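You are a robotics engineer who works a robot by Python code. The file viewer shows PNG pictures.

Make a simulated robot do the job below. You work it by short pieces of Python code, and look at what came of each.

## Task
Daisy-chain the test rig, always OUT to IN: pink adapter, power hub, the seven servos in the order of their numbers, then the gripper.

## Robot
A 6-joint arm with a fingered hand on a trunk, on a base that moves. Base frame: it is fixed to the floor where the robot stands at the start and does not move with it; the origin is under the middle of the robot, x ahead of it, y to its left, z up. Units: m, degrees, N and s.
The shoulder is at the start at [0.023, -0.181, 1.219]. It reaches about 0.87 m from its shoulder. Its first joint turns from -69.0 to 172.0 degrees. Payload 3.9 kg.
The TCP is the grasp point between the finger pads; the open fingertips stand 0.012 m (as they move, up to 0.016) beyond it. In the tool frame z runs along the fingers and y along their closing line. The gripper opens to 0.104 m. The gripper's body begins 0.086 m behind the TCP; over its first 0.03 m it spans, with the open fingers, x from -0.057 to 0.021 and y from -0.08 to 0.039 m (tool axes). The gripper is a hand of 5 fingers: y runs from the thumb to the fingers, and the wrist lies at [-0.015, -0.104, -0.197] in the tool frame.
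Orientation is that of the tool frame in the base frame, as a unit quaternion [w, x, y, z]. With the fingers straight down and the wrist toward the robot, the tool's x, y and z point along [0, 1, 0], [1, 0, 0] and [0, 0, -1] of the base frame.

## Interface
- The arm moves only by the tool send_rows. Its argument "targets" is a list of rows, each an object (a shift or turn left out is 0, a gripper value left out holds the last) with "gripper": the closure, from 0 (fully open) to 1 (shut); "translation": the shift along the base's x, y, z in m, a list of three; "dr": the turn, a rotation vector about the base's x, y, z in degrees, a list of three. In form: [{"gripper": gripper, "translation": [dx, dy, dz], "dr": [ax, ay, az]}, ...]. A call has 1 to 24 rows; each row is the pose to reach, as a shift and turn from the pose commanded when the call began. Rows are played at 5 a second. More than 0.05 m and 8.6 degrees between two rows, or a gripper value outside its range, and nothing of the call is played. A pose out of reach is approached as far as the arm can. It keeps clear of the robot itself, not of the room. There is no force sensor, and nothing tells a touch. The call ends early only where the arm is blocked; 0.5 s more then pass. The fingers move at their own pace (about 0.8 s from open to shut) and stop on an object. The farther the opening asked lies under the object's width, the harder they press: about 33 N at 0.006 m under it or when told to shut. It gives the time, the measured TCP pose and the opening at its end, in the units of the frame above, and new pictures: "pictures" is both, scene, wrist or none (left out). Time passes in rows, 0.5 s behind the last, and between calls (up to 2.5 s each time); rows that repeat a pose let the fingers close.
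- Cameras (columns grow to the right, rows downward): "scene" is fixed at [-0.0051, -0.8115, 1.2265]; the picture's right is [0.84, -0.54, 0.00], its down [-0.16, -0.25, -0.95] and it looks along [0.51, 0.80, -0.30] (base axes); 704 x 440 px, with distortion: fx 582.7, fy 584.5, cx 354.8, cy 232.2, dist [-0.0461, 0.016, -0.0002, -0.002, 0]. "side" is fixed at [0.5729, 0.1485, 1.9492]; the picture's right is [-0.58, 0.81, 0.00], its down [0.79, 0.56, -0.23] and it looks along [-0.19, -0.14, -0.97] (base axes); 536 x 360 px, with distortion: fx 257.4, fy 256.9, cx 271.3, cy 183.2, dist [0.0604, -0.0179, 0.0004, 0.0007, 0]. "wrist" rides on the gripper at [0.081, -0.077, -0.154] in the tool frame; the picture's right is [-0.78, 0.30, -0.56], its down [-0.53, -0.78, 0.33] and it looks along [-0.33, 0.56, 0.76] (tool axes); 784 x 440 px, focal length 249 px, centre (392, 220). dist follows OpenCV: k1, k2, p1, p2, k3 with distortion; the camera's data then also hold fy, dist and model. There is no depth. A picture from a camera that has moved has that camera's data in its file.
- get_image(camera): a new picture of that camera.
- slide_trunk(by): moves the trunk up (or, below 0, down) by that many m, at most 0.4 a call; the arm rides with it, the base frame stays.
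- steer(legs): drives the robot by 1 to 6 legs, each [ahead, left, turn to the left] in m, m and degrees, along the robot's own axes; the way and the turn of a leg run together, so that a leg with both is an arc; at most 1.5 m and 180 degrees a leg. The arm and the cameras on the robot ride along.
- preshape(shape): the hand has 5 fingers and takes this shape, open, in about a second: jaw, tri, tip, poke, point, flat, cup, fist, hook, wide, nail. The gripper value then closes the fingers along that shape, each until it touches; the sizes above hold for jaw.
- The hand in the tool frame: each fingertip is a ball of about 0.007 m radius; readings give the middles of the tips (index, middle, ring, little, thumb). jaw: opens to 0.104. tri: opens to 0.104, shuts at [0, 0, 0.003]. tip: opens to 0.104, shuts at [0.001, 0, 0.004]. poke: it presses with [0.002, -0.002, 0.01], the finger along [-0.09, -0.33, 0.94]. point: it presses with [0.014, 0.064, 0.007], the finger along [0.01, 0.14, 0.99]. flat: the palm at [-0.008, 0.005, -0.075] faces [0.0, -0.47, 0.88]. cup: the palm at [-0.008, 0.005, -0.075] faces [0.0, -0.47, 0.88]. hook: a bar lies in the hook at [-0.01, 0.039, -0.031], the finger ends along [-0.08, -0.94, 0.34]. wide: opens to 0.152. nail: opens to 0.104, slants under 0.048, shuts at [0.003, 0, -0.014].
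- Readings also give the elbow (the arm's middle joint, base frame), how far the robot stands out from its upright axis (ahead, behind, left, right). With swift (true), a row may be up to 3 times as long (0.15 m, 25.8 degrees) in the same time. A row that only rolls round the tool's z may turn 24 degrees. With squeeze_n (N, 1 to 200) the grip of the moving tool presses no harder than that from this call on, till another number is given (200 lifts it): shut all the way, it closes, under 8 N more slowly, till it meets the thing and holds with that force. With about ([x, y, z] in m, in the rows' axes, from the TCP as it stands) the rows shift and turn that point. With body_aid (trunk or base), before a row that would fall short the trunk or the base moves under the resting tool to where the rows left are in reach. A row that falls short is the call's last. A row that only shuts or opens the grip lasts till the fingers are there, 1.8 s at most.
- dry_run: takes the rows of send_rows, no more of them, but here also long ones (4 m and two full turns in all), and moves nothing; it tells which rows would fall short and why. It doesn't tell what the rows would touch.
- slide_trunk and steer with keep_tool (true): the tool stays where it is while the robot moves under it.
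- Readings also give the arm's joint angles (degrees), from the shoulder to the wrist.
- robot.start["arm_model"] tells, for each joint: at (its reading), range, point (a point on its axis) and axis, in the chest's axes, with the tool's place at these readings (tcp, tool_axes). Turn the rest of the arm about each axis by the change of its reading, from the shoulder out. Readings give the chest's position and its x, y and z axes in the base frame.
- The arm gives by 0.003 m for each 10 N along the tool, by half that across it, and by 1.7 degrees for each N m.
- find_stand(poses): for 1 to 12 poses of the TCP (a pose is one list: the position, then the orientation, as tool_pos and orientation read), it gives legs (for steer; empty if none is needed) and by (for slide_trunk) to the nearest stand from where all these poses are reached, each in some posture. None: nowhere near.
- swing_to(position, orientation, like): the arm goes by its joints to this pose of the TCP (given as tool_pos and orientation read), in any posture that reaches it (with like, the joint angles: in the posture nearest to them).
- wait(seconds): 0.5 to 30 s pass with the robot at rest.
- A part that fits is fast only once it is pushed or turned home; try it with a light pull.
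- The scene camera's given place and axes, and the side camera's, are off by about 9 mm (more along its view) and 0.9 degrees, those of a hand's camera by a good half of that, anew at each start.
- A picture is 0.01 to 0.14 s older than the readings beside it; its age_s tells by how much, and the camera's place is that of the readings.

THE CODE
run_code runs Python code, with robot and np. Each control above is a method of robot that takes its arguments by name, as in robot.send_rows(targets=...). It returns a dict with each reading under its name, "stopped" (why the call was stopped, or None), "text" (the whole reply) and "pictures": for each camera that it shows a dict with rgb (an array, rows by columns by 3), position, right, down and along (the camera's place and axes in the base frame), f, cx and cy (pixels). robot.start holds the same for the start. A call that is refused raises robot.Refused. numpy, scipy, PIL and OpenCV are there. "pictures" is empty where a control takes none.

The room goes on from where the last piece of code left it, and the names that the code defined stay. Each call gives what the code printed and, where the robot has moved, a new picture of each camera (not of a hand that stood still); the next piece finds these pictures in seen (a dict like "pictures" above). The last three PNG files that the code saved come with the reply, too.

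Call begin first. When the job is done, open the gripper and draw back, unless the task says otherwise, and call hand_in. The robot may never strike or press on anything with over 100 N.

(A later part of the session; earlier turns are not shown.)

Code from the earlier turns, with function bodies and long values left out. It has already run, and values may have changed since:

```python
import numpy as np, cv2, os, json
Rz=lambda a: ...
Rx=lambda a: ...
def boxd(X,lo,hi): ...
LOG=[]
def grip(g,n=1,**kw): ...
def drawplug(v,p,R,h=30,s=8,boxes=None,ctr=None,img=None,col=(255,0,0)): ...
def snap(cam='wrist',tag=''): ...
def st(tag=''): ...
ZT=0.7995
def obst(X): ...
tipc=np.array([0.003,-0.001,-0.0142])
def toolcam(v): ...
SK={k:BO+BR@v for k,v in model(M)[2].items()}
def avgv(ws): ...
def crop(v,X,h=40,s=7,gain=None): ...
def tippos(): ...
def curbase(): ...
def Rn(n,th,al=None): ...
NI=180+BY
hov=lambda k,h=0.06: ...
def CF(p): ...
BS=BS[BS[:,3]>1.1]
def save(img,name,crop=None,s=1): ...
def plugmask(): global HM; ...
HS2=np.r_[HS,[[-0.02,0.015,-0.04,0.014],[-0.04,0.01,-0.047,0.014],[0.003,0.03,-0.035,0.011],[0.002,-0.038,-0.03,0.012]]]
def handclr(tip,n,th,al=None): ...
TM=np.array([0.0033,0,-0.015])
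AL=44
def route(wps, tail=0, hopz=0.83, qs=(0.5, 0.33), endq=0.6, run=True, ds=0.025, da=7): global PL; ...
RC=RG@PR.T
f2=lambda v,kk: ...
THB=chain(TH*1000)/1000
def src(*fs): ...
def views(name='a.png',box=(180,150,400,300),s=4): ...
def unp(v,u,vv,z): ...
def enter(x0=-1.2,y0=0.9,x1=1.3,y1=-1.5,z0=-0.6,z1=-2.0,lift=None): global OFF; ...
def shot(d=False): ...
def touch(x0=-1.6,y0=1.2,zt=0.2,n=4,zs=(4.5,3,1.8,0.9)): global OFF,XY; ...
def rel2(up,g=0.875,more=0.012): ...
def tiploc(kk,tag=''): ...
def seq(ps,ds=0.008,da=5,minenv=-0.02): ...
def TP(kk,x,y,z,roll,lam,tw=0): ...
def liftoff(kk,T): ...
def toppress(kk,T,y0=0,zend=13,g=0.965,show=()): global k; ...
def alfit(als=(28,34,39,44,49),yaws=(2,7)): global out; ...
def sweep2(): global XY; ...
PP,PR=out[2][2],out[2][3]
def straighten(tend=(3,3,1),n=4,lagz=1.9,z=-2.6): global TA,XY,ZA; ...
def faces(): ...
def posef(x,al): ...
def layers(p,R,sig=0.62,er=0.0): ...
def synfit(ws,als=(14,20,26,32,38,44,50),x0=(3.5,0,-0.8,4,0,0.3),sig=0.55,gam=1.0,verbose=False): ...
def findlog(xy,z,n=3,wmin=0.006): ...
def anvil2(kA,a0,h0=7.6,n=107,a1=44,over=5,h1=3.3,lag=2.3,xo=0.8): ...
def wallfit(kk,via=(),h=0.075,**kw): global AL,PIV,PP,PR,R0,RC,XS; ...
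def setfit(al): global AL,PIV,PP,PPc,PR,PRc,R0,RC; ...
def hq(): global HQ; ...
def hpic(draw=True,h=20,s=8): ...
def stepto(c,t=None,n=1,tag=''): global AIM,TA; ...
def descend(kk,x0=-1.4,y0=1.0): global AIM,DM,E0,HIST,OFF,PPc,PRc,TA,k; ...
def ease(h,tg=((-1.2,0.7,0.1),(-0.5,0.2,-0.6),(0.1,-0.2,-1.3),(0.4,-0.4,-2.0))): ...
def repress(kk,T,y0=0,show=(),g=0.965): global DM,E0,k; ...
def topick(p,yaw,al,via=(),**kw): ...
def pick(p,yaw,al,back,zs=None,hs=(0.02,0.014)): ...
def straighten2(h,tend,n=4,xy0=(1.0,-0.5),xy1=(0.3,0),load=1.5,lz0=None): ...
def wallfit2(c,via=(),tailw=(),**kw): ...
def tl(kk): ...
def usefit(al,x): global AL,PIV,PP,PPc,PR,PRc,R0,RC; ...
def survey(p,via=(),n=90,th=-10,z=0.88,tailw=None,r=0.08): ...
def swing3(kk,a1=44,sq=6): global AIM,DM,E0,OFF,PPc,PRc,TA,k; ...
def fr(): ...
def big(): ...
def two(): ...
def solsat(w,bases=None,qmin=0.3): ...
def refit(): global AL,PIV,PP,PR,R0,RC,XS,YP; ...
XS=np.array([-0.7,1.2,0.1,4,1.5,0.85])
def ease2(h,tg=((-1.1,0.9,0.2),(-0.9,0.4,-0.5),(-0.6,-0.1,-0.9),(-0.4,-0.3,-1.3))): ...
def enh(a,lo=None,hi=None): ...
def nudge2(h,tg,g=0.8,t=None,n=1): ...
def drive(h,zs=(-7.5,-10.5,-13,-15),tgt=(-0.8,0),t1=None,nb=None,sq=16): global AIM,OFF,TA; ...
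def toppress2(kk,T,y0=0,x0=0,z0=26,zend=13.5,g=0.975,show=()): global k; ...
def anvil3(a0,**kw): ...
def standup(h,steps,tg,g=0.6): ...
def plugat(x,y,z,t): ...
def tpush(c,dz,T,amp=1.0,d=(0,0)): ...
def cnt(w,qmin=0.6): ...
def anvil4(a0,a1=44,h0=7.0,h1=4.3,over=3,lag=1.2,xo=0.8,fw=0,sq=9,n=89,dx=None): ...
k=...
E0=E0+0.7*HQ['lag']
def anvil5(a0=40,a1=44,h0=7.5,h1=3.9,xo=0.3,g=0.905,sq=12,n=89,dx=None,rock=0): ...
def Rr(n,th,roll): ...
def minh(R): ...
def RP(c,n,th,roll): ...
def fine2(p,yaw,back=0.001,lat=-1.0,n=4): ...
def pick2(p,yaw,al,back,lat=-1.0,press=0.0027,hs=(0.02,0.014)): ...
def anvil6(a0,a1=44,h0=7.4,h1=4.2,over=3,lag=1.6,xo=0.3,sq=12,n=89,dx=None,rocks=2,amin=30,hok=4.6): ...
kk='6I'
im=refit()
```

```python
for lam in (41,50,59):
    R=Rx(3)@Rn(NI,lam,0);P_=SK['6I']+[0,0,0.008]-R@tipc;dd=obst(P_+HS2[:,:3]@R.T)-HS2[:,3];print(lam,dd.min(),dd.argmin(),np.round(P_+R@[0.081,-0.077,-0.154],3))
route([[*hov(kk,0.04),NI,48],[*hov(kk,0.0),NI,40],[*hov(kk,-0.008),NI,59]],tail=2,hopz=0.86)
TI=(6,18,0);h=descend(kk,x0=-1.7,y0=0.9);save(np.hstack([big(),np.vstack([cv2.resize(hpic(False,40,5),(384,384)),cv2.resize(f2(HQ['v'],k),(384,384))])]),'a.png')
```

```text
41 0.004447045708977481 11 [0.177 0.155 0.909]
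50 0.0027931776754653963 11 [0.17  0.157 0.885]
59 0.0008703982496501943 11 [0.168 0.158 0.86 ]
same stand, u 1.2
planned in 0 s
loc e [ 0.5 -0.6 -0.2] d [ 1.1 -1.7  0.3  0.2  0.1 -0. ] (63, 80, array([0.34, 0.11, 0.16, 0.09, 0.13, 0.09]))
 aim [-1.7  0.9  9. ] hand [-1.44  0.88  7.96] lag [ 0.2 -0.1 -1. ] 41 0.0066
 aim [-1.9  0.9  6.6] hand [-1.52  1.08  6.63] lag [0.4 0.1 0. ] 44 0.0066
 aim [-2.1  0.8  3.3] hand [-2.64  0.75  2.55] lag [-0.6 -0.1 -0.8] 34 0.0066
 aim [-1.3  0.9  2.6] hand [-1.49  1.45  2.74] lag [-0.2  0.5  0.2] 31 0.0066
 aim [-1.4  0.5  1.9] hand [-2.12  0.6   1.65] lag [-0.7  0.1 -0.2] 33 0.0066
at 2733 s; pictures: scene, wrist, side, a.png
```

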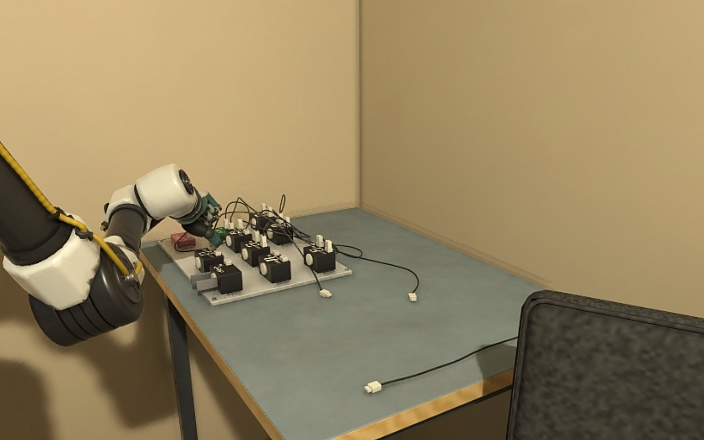

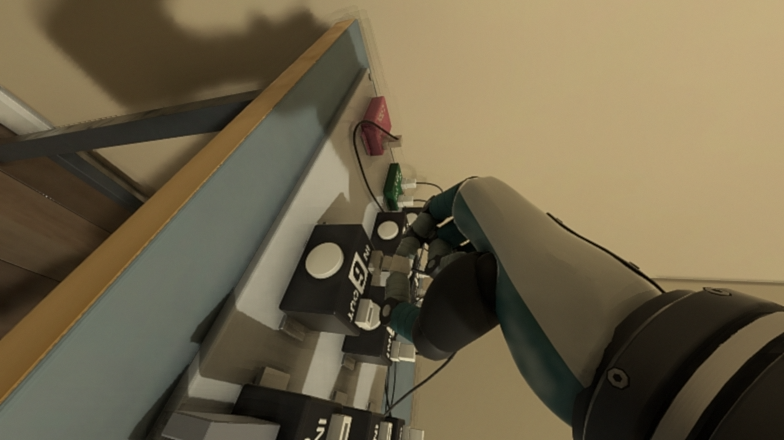

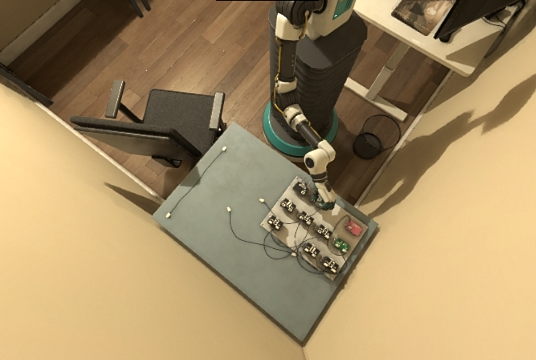

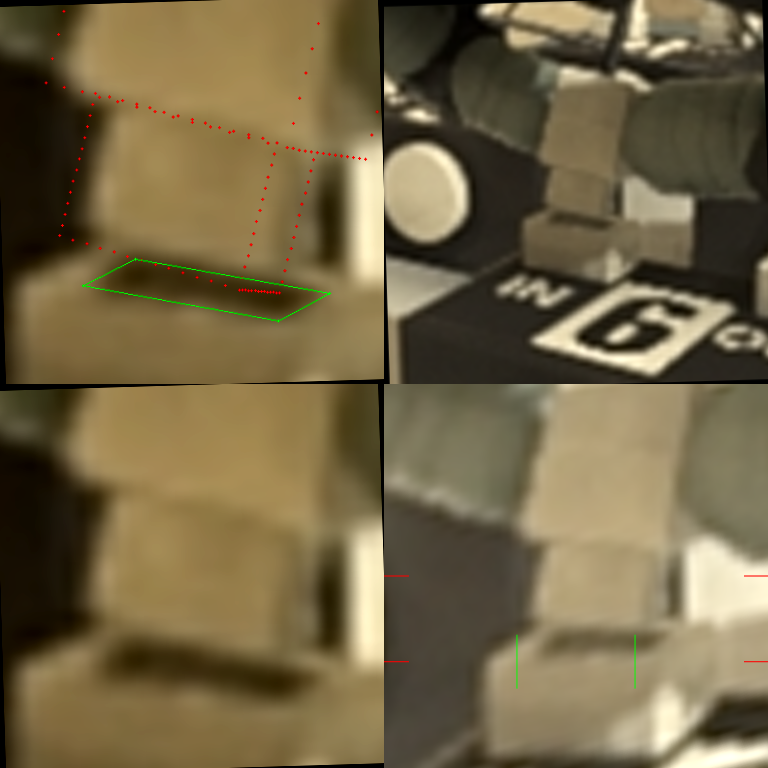

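```python
idx=[i for i in range(len(LOG)-60,len(LOG))]
zs=[round(float(LOG[i]['tool'][0][2]),3) for i in idx];print(zs[-30:])
j=[i for i in idx if abs(LOG[i]['tool'][0][2]-0.95)<0.025][-4:]
tv0=toolcam(avgv([LOG[i] for i in j]));tv1=toolcam(avgv([snap() for i in range(4)]))
ctr=TM+[0.004,0,0.003]
save(np.vstack([np.hstack([enh(crop(t,ctr,20,14)[0]) for t in (tv0,tv1)]),np.hstack([drawplug(t,PP,PR,h=20,s=14,ctr=ctr,img=enh(crop(t,ctr,20,14)[0])) for t in (tv0,tv1)])]),'a.png')
```

```text
[0.847, 0.841, 0.842, 0.841, 0.863, 0.863, 0.968, 0.968, 0.968, 0.968, 0.919, 0.919, 0.919, 0.919, 0.95, 0.95, 0.95, 0.95, 0.872, 0.872, 0.865, 0.865, 0.863, 0.863, 0.858, 0.858, 0.859, 0.859, 0.857, 0.857]
at 2733 s; pictures: a.png
```

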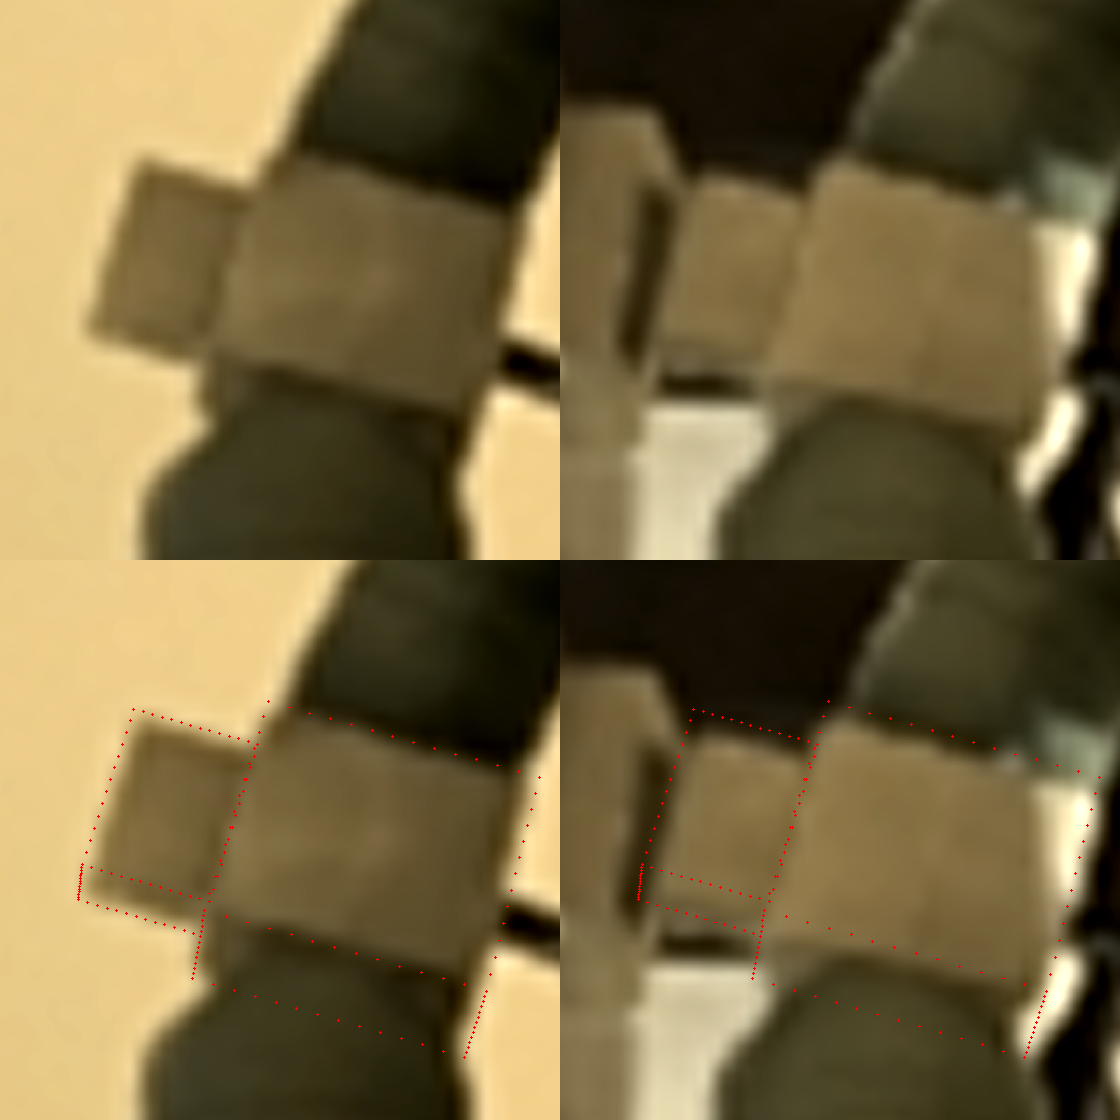

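```python
st();RC0=RC.copy();XS2=np.array(XS)+[0,0.9,0,1.5,0,0];usefit(32,XS2);RC=RC0;plugmask()
a=drawplug(tv1,PP,PR,h=20,s=14,ctr=ctr,img=enh(crop(tv1,ctr,20,14)[0]))
h=hq();print(h,HQ['lag']);AIM=h-HQ['lag'];print(AIM)
save(np.hstack([cv2.resize(a,(768,768)),big()]),'a.png')
```

```text
dp [-0.9  0.9  0.1] w 0.0066 [0.0039, 0.0093, -0.0144] [0.0032, -0.013, -0.0144]
[-1.9445 -0.6557  1.5061] [-0.6767  0.0687 -0.1883]
[-1.2678 -0.7244  1.6944]
at 2733 s; pictures: a.png
```

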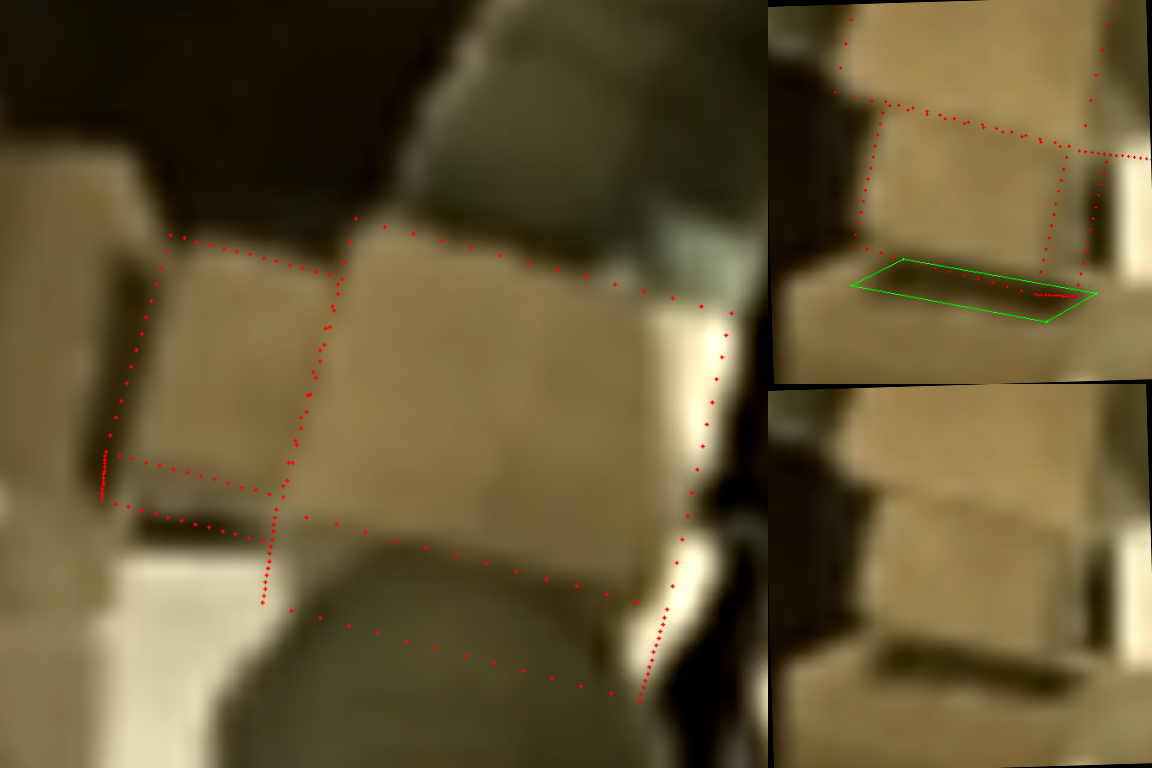

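```python
h,im=ease2(h,tg=((-1.7,0.5,0.9),(-1.5,0.4,-0.2),(-1.2,0.2,-1.1)));save(im,'a.png')
```

```text
aim [-1.   0.4  1.1] hand [-0.81  1.39  0.7 ] lag [ 0.2  0.9 -0.3] 30 0.0068
 aim [-1.2 -0.   0.1] hand [-1.09  0.72 -0.47] lag [ 0.1  0.7 -0.5] 28 0.0068
 aim [-1.  -0.4 -0.8] hand [-1.17 -0.03 -1.06] lag [-0.1  0.3 -0.2] 27 0.0068
at 2735 s; pictures: scene, wrist, side, a.png
```

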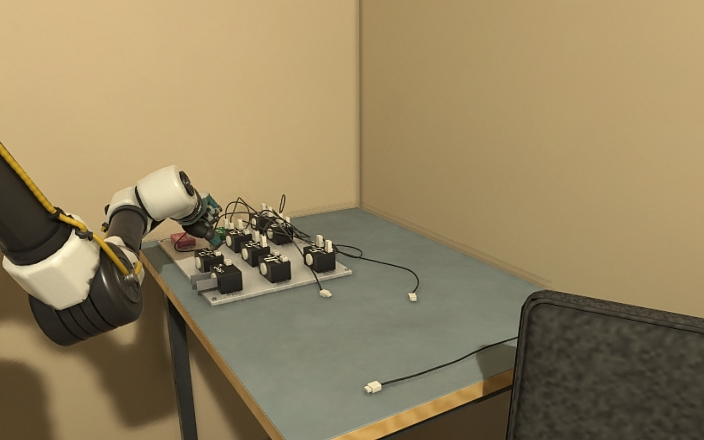

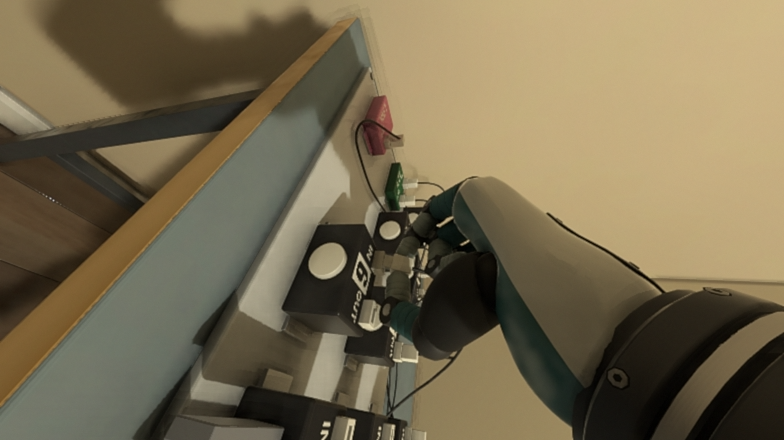

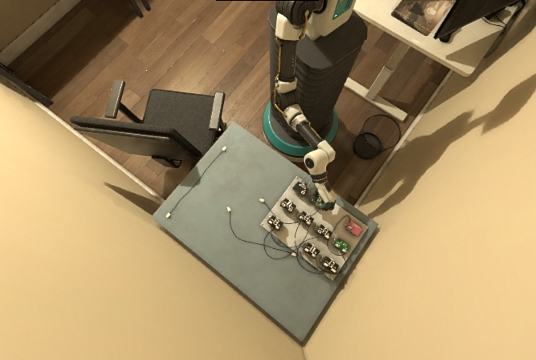

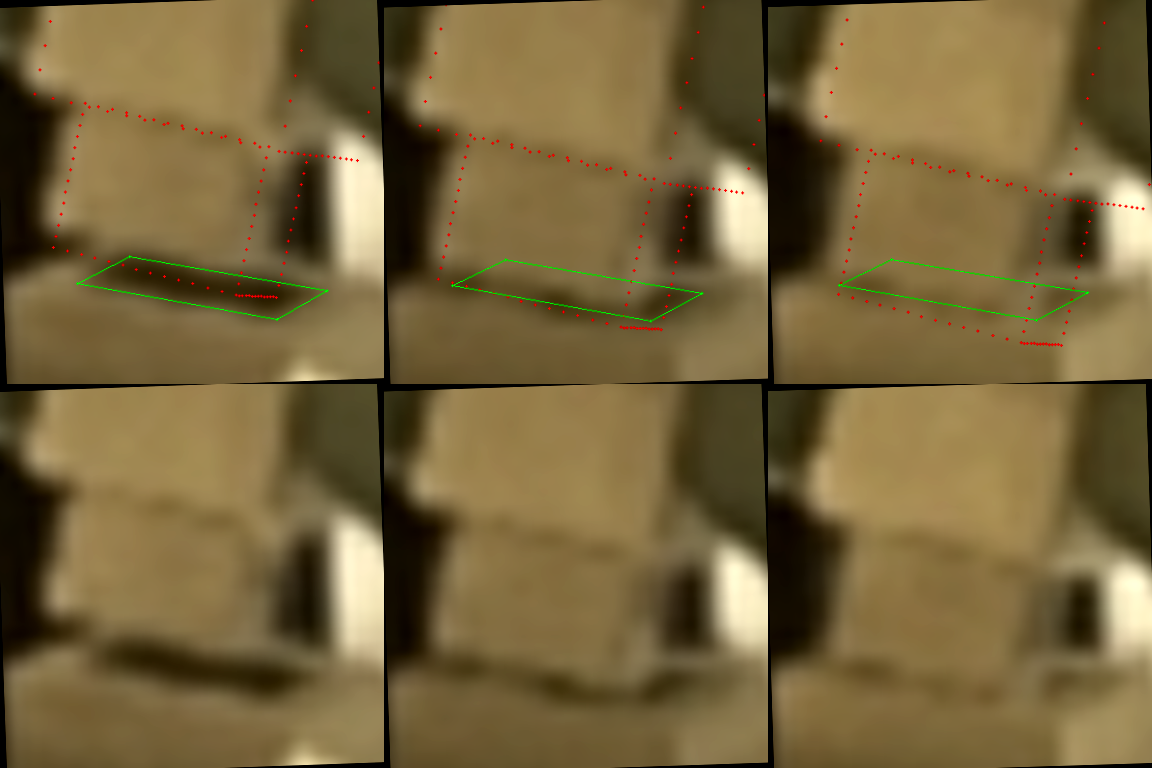

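```python
ims=[]
h=stepto(AIM+[0,-0.7,0.0]);ims.append(big())
h=stepto(AIM+[0,-0.2,-0.8]);ims.append(big())
save(np.hstack(ims),'a.png')
```

```text
aim [-1.  -1.1 -0.8] hand [-0.51 -0.13 -1.  ] lag [ 0.5  0.9 -0.1] 30 0.0068
 aim [-1.  -1.3 -1.6] hand [-0.85 -0.55 -1.41] lag [0.2 0.7 0.2] 25 0.0069
at 2736 s; pictures: scene, wrist, side, a.png
```

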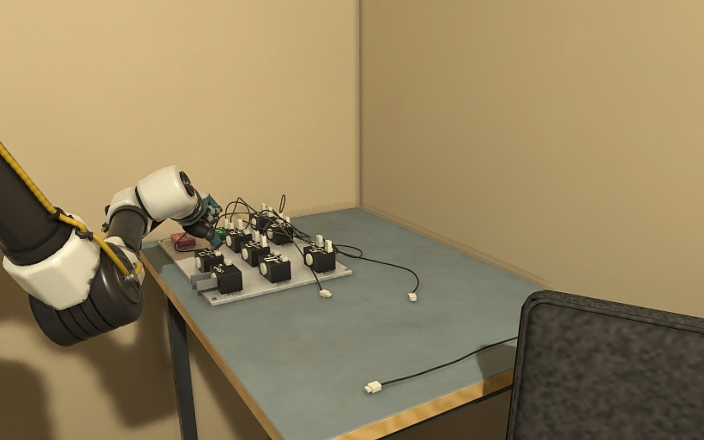

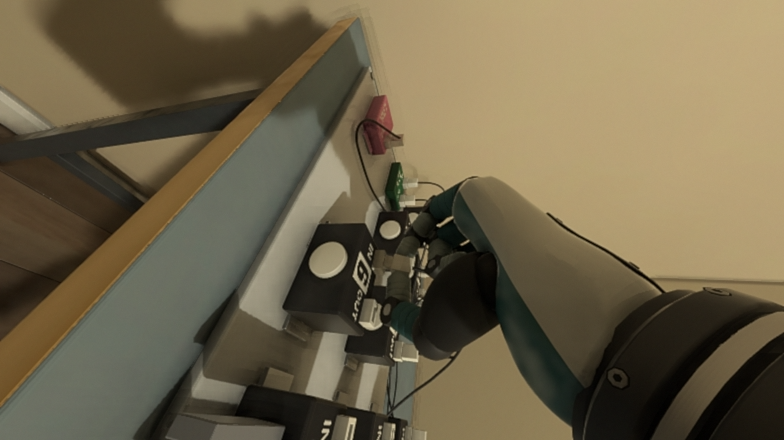

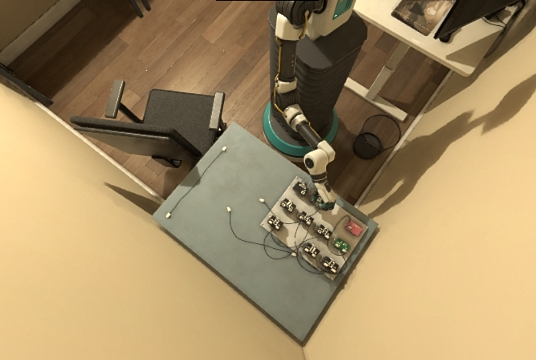

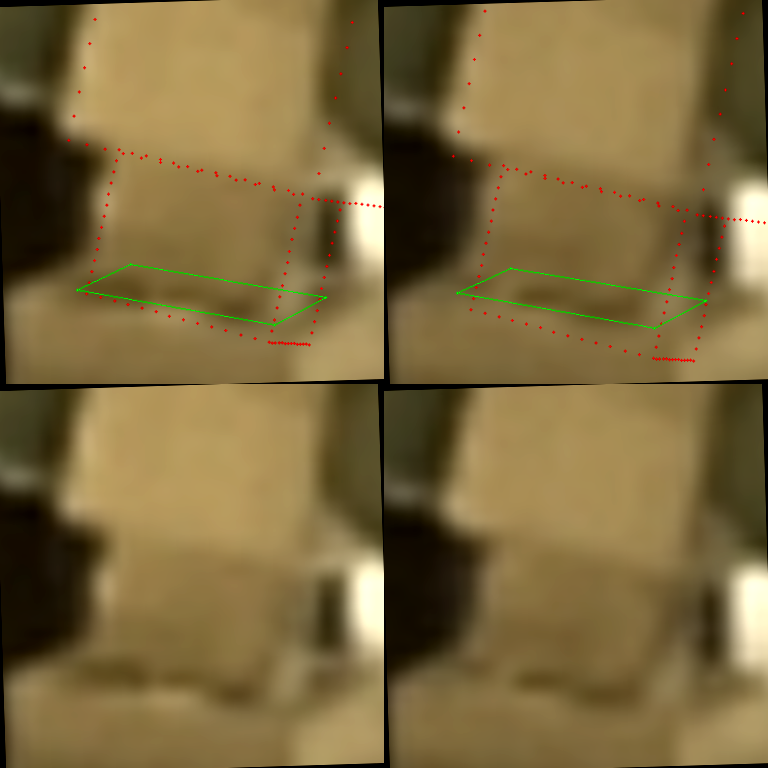

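```python
h,im=standup(h,(((5,14,0),-1.0),((3.5,10,0),-0.9),((2,6,0),-0.8)),(-1.3,-0.5));save(im,'a.png')
```

```text
aim [-1.3 -1.2 -2.6] hand [-2.08 -0.9  -2.14] lag [-0.7  0.3  0.4] 26 0.0059
 aim [-0.9 -1.  -3.5] hand [-1.53 -0.39 -2.98] lag [-0.6  0.6  0.4] 33 0.0059
 aim [-0.7 -1.  -4.3] hand [-1.27 -0.18 -3.53] lag [-0.5  0.8  0.7] 36 0.0059
at 2739 s; pictures: scene, wrist, side, a.png
```

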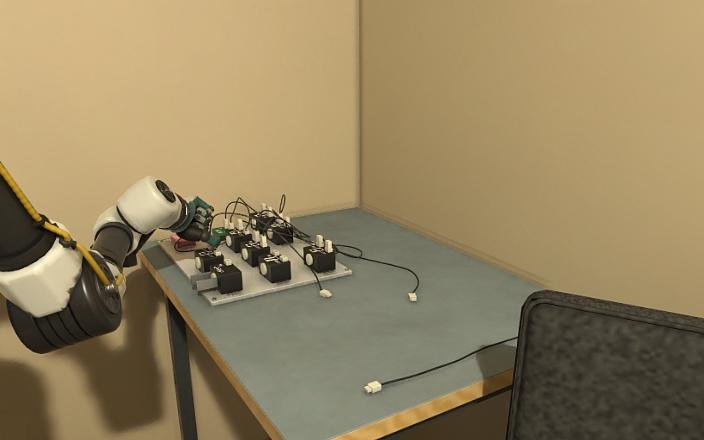

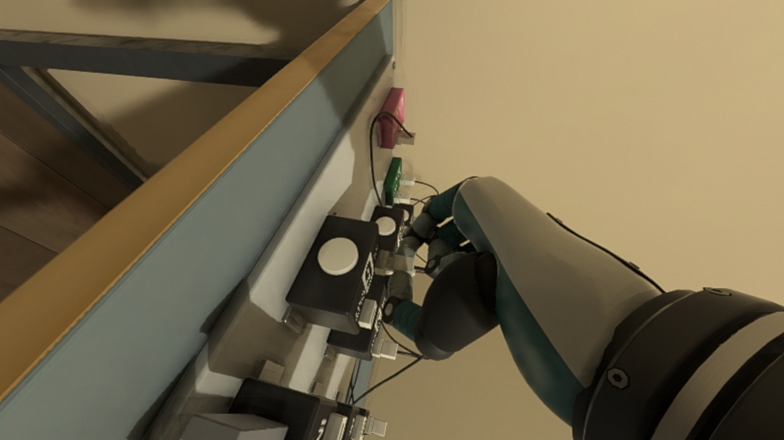

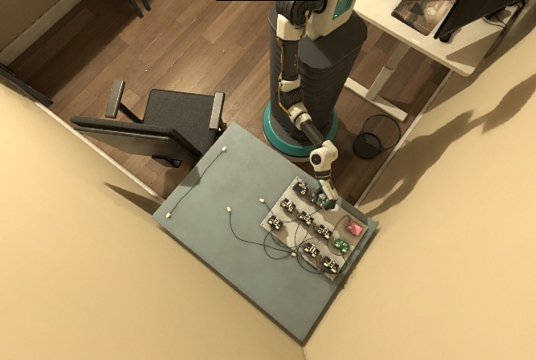

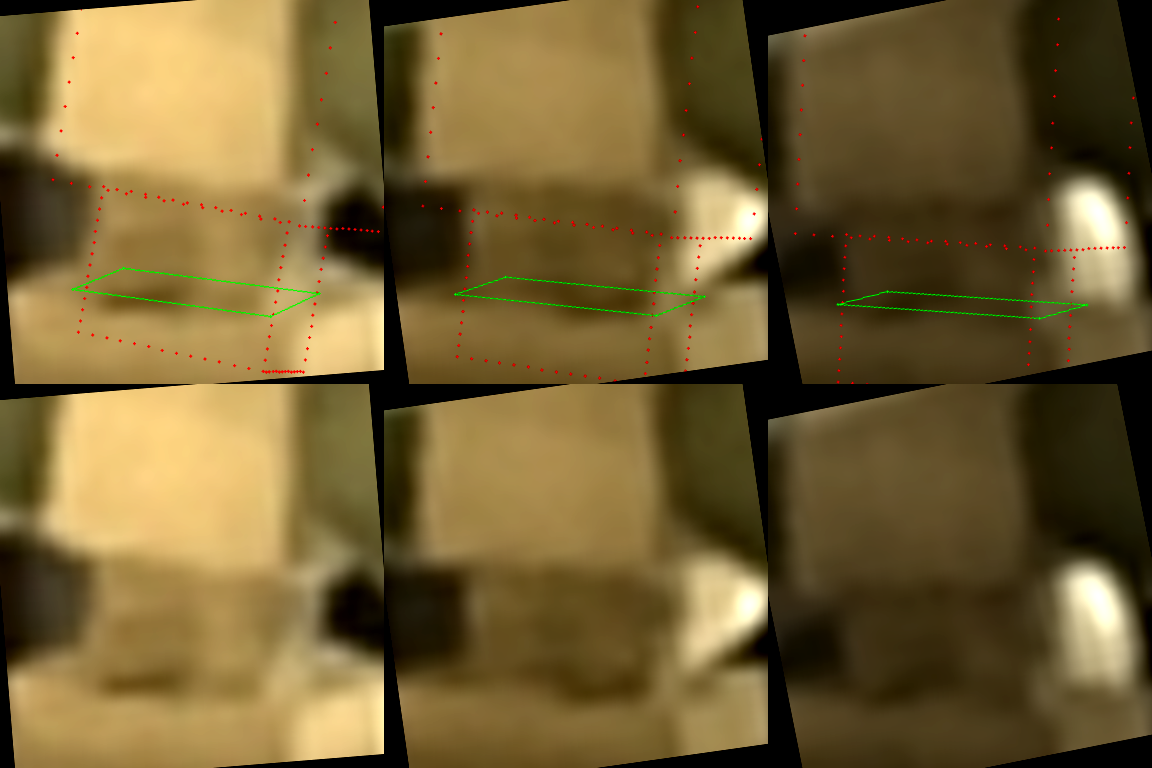

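```python
r,v2=tiploc(k);st();save(np.hstack([enh(f2(HQ['v'],k)),cv2.resize(enh(hpic(False,30,8)),(363,363)),cv2.resize(enh(crop(toolcam(avgv([snap(),snap()])),TM,26,7)[0]),(363,363))]),'a.png')
```

```text
lag [-0.5  0.8  0.7] hand [-1.23 -0.18 -3.51] (37, 47) [0.35 0.11 0.16] 0.0059
  tips [[2.4, 11.0, 10.4], [1.3, -11.2, 12.3]]
 dp [-0.6  1.4  1.6] w 0.0059 [0.0025, 0.0097, -0.0129] [0.0008, -0.0123, -0.0164]
at 2739 s; pictures: a.png
```

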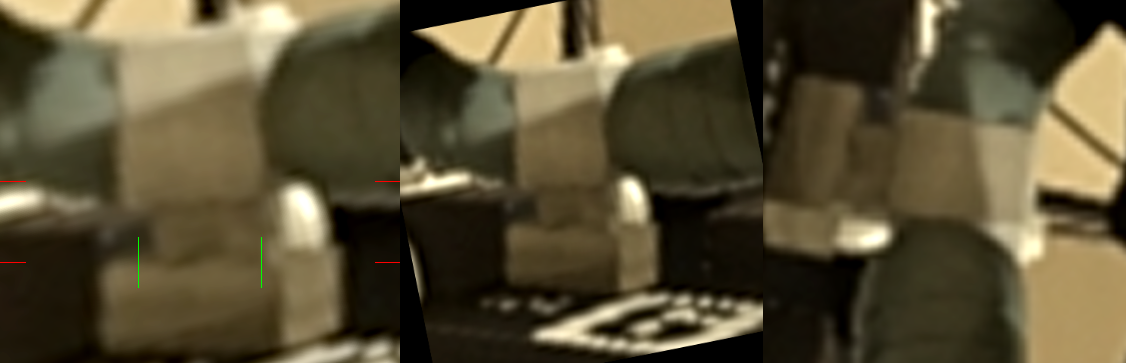

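```python
def tclr(lam,roll,tw,ztip,xt=1.0):
    R=Rz(tw)@Rx(roll)@Rn(180,lam,0);o=np.array([xt,0,ztip])/1000
    T_=o+(THB[:,:3]-TM)@R.T
    return ((boxd(T_,np.array([-.0048,-.043,-.0067]),np.array([.0048,-.0288,0]))-THB[:,3]).min()*1000)
print(np.round(THB*1000,1))
for lam in (20,35,45,53):
    print(lam,[[round(tclr(lam,roll,0,zt),1) for zt in (11,9,7.5)] for roll in (2,-2,-6)])
```

```text
[[  2.  -12.  -15.5   8.2]
 [  1.8 -17.2 -16.4   8.3]
 [  1.5 -22.5 -17.2   8.4]
 [  1.2 -27.8 -18.1   8.4]
 [  1.  -33.  -19.    8.5]
 [  0.8 -34.2 -22.8   8.5]
 [  0.5 -35.5 -26.5   8.5]
 [  0.2 -36.8 -30.2   8.5]
 [  0.  -38.  -34.    8.5]
 [ -0.2 -39.2 -37.5   9.2]
 [ -0.5 -40.5 -41.   10. ]
 [ -0.8 -41.8 -44.5  10.8]
 [ -1.  -43.  -48.   11.5]
 [ -1.2 -42.8 -52.2  12.6]
 [ -1.5 -42.5 -56.5  13.8]
 [ -1.8 -42.2 -60.8  14.9]
 [ -2.  -42.  -65.   16. ]
 [ -2.2 -41.5 -70.   16.5]
 [ -2.5 -41.  -75.   17. ]
 [ -2.8 -40.5 -80.   17.5]
 [ -3.  -40.  -85.   18. ]]
20 [[np.float64(5.3), np.float64(3.3), np.float64(1.8)], [np.float64(7.2), np.float64(5.2), np.float64(3.7)], [np.float64(9.1), np.float64(7.2), np.float64(5.7)]]
35 [[np.float64(5.4), np.float64(3.4), np.float64(1.9)], [np.float64(7.3), np.float64(5.3), np.float64(3.8)], [np.float64(9.2), np.float64(7.3), np.float64(5.8)]]
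45 [[np.float64(5.3), np.float64(3.3), np.float64(1.8)], [np.float64(7.2), np.float64(5.3), np.float64(3.8)], [np.float64(9.2), np.float64(7.2), np.float64(5.7)]]
53 [[np.float64(5.2), np.float64(3.2), np.float64(1.7)], [np.float64(7.1), np.float64(5.1), np.float64(3.6)], [np.float64(9.0), np.float64(7.1), np.float64(5.6)]]
at 2739 s; pictures: none, as the robot has not moved
```

```python
h,im=drive(h,zs=(-6.5,-9),tgt=(-1.6,-0.4),t1=(3,4,0),sq=12);save(enh(im),'a.png')
```

```text
push -6.5 lag [-0.8  0.8  1.5] hand [-1.87 -0.46 -4.87] (29, 37) [0.39 0.12 0.24] 0.0059
push -9.0 lag [-1.6  0.6  3.6] hand [-2.39 -0.58 -5.36] (28, 33) [0.36 0.11 0.47] 0.0059
at 2748 s; pictures: scene, wrist, side, a.png
```

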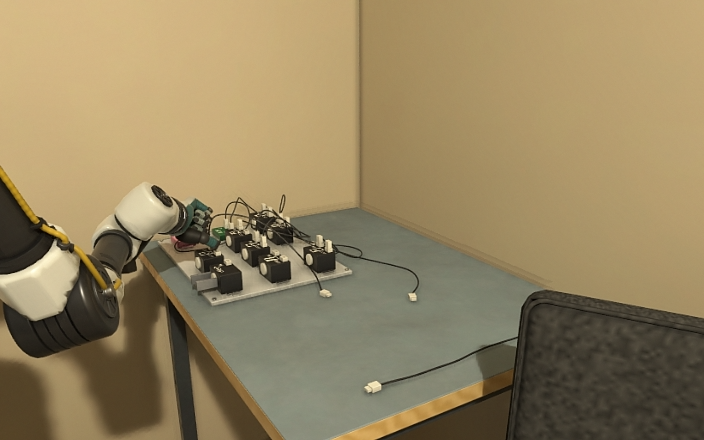

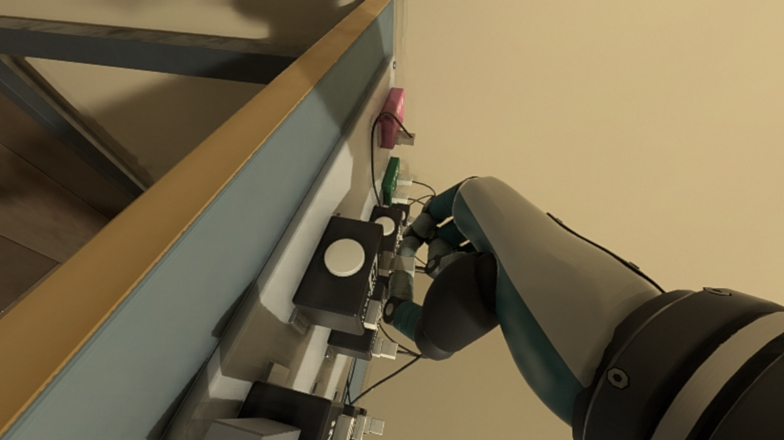

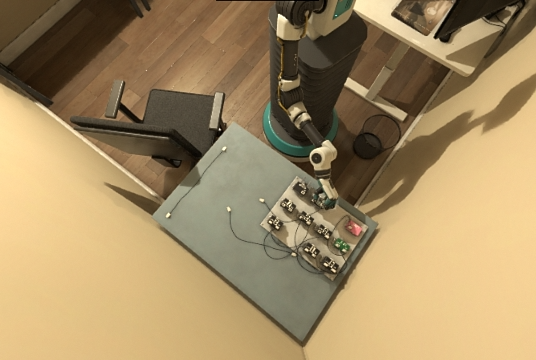

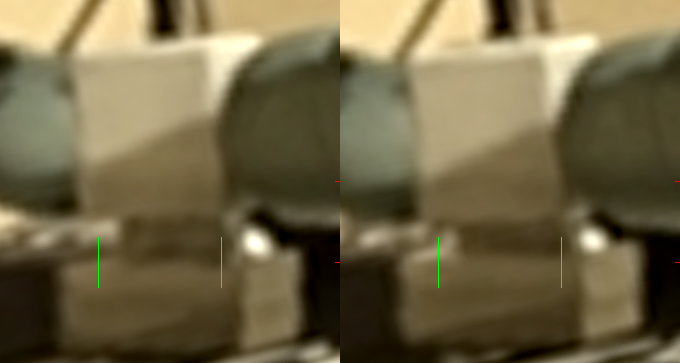

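```python
h,im=drive(h,zs=(-11,-12.5),tgt=(-1.2,-1.2),t1=(3.5,4,0),sq=12);save(enh(im),'a.png');r,v2=tiploc(k)
```

```text
push -11.0 lag [-1.4  0.8  5.1] hand [-1.08 -0.93 -5.89] (24, 31) [0.39 0.12 0.67] 0.0059
push -12.5 lag [-0.8  1.2  4.6] hand [-0.63 -0.75 -7.89] (22, 29) [0.43 0.12 0.43] 0.006
 lag [-0.8  1.2  4.6] hand [-0.64 -0.76 -7.89] (22, 29) [0.43 0.12 0.43] 0.006
  tips [[2.4, 10.0, 6.4], [1.5, -10.1, 7.4]]
at 2758 s; pictures: scene, wrist, side, a.png
```

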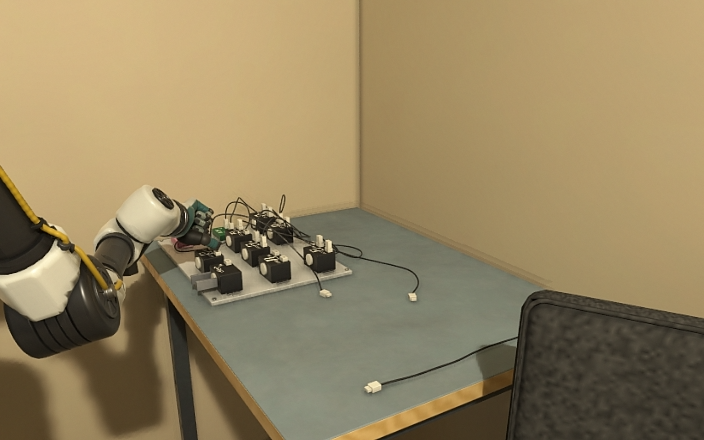

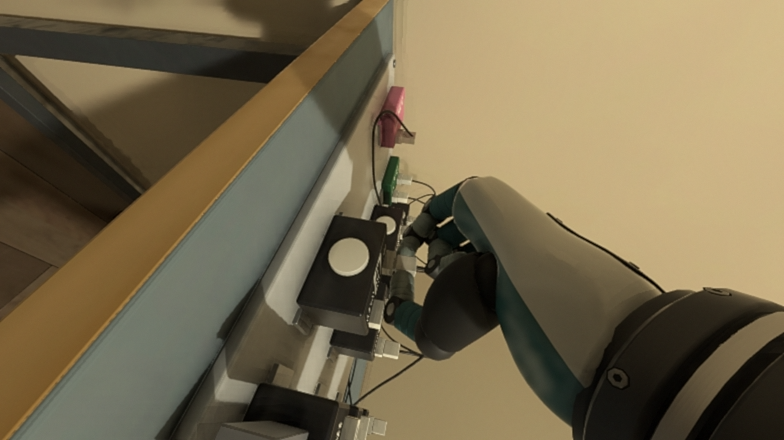

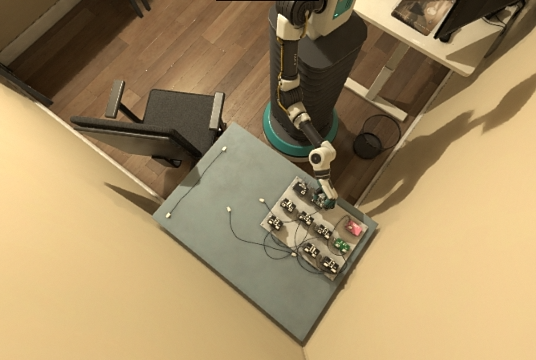

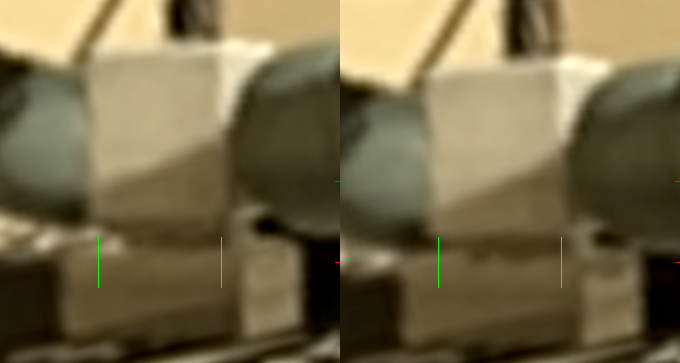

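```python
rel2(0.005,g=0.87,more=0.016)
T=(2,38,0);seq([TP(k,-0.8,0.3,26,*T)],ds=0.004,da=3);hq();E0=E0+0.7*HQ['lag'];b=f2(HQ['v'],k);r,v2=tiploc(k)
save(np.hstack([b,cv2.resize(hpic(False,45,8),(363,363))]),'a.png')
```

```text
lag [-0.   0.  -0.1] hand [-5.96 -1.41 12.81] (51, 64) [0.3  0.1  0.21] 0.0134
  tips [[1.3, 15.0, 24.4], [-0.4, -13.3, 25.7]]
at 2762 s; pictures: scene, wrist, side, a.png
```

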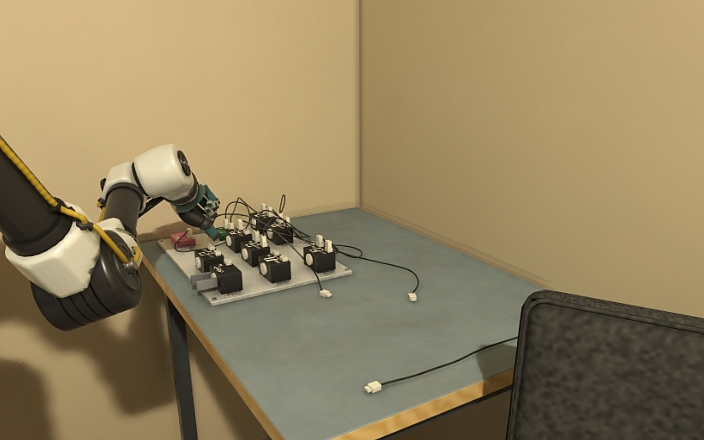

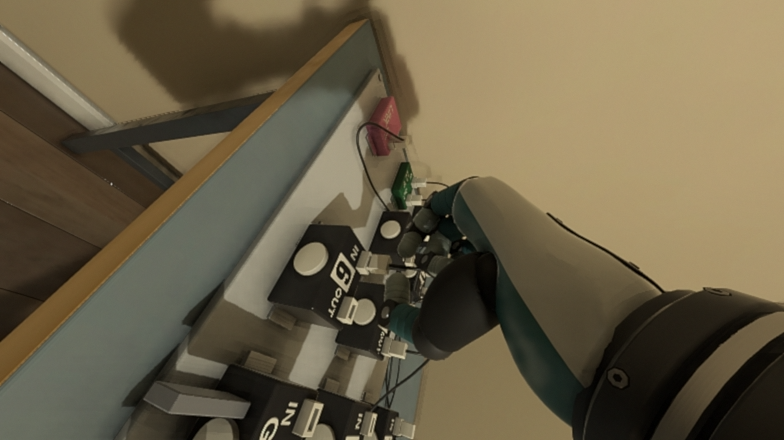

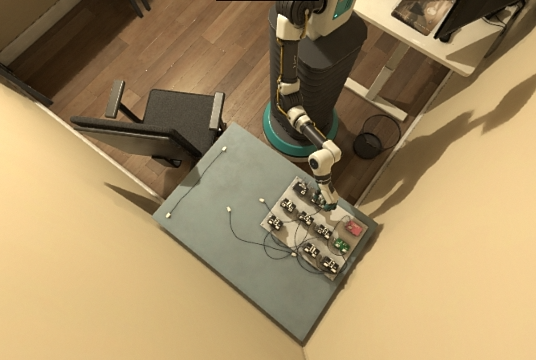

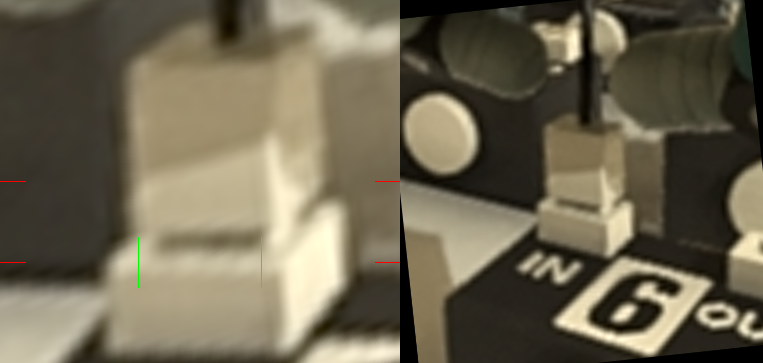

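```python
grip(0.97,3,squeeze_n=20);c=np.array([-1.5,0.0,26.]);seq([TP(k,*c,*T)],ds=0.004);ims=[]
c,a=tpush(c,-5,T,0.3);ims.append(a)
c,a=tpush(c,-3,T,0.7);ims.append(a)
c,a=tpush(c,-2.5,T,0.7);ims.append(a)
save(np.hstack(ims),'a.png');print(c)
```

```text
lag [-1.3  0.4  2.2] hand [-8.01 -1.52 10.25] (44, 58) [0.33 0.11 0.23] 0.0043
  tips [[-2.9, 9.1, 22.1], [-2.6, -9.1, 23.4]]
 lag [-0.8 -0.5  4.1] hand [-7.5  -2.4   9.18] (46, 60) [0.29 0.1  0.23] 0.0043
  tips [[-2.5, 8.5, 20.4], [-1.0, -10.7, 23.0]]
 lag [-0.4  0.8  5.9] hand [-7.08 -1.12  8.43] (48, 61) [0.32 0.1  0.2 ] 0.0044
  tips [[-1.8, 9.2, 21.0], [-2.7, -8.4, 22.0]]
[-1.5  0.  15.5]
at 2772 s; pictures: scene, wrist, side, a.png
```

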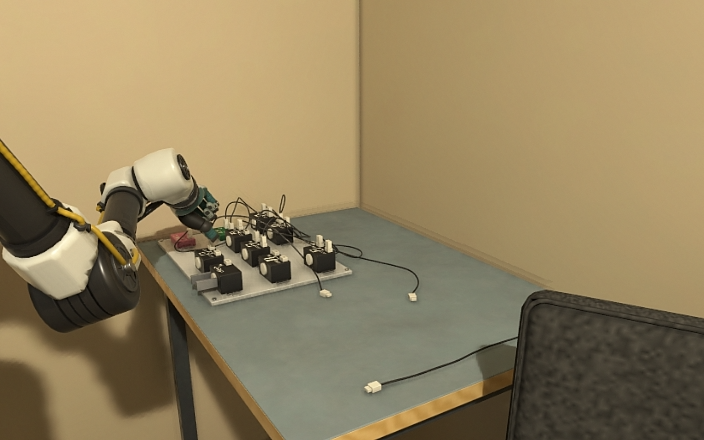

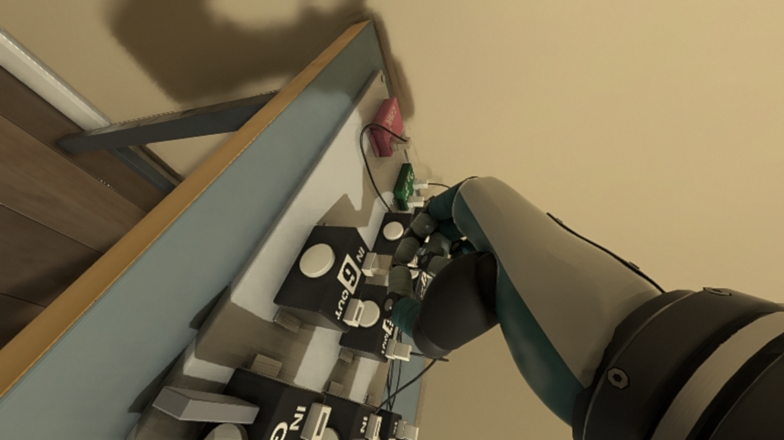

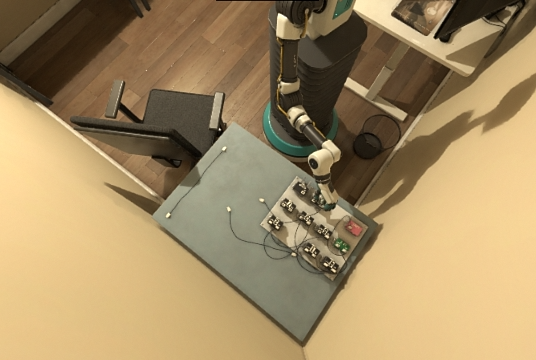

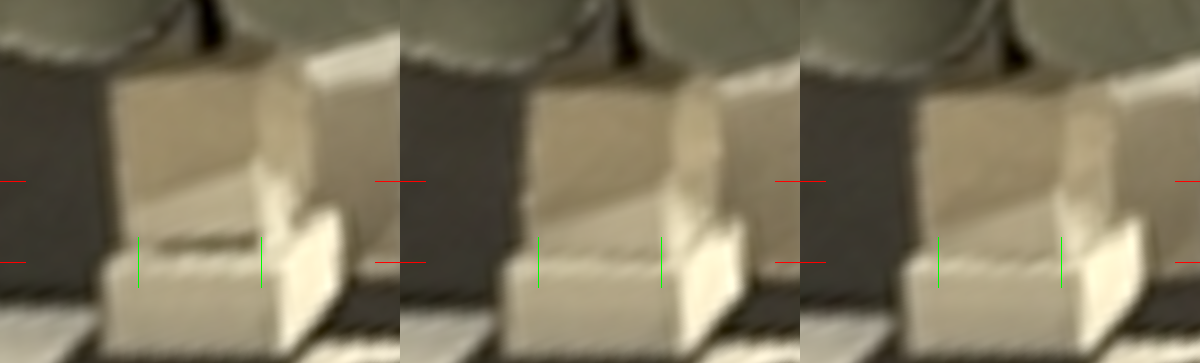

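```python
liftoff(k,T);hq();a=f2(HQ['v'],k);grip(0.8,1);c=tippos()
route([[c[0]-0.025,c[1],0.93,NI,38]],hopz=0.9)
s0=snap('scene');s_=CF(s0);p=unp(s_,325,293,ZT+0.004);print(p)
save(np.hstack([a,cv2.resize(s0['rgb'][262:322,295:355],(363,363),interpolation=cv2.INTER_CUBIC)]),'a.png')
```

```text
same stand, u 1.3
planned in 0 s
[0.454  0.0082 0.8035]
at 2777 s; pictures: scene, wrist, side, a.png
```

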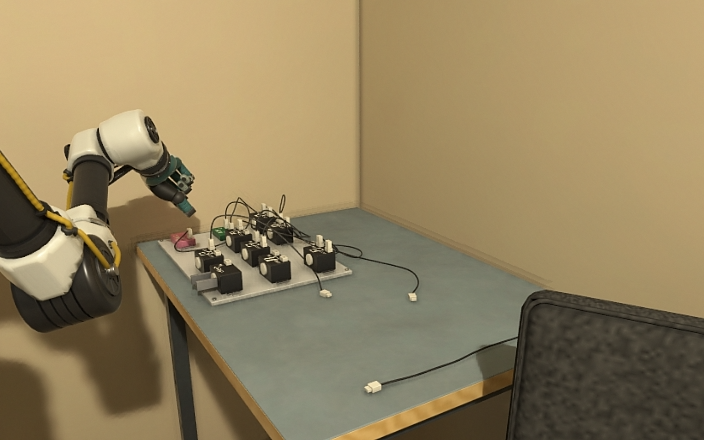

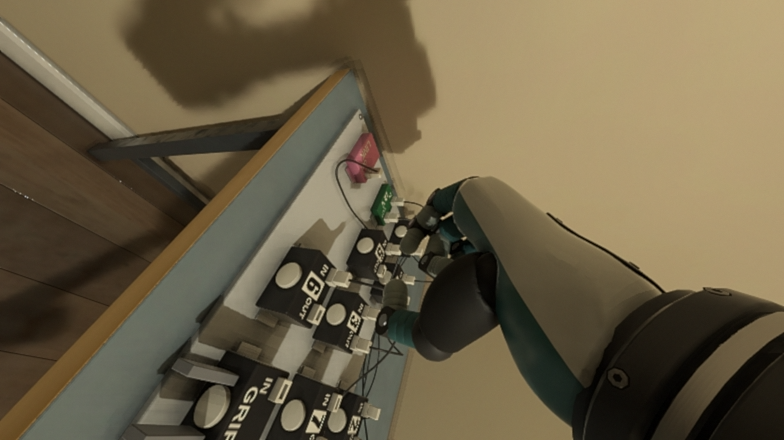

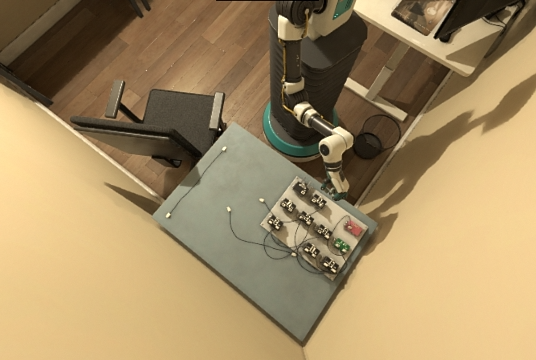

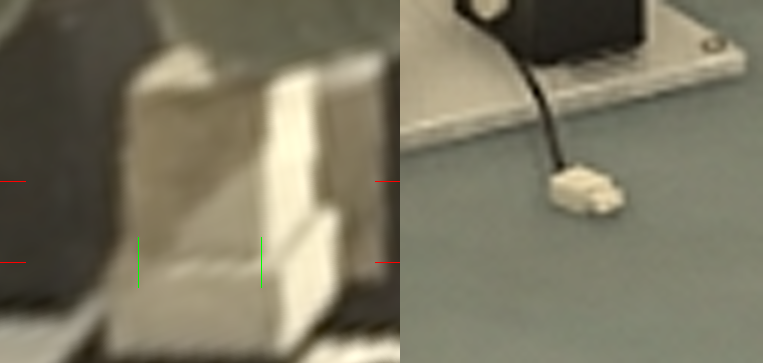

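```python
for n_ in (255,275,295):
    for th in (-12,-20,-26): print(n_,th,cnt([p[0],p[1],0.806,n_,th]),np.round(handclr([p[0],p[1],0.806],n_,th,0),4))
o=[x for x in solsat([p[0],p[1],0.806,275,-20],BS[::3],0.6) if x[2][4]<0 and abs(x[2][3])<110];print([ (round(x[0],2),np.round(x[1],2).tolist(),np.round(x[2]).tolist()) for x in o[:4]])
```

```text
255 -12 13/0 [0.0072 9.    ]
255 -20 13/0 [0.0001 9.    ]
255 -26 7/0 [-0.0054  9.    ]
275 -12 14/0 [0.0075 9.    ]
275 -20 9/0 [0.0002 9.    ]
275 -26 20/0 [-0.0063  3.    ]
295 -12 9/0 [ 0.0097 11.    ]
295 -20 17/0 [0.0031 9.    ]
295 -26 21/0 [-0.002  9.   ]
[(np.float64(0.63), [-0.04, 0.1, 61.76, 1.25], [-19.0, 63.0, 97.0, 86.0, -106.0, -110.0]), (np.float64(1.0), [-0.06, 0.02, 85.67, 1.33], [-41.0, 66.0, 82.0, 102.0, -79.0, -117.0]), (np.float64(1.22), [-0.01, 0.03, 76.91, 1.33], [-29.0, 57.0, 91.0, 86.0, -91.0, -108.0]), (np.float64(1.08), [-0.06, -0.05, 88.38, 1.33], [-28.0, 61.0, 77.0, 96.0, -88.0, -112.0])]
at 2777 s; pictures: none, as the robot has not moved
```

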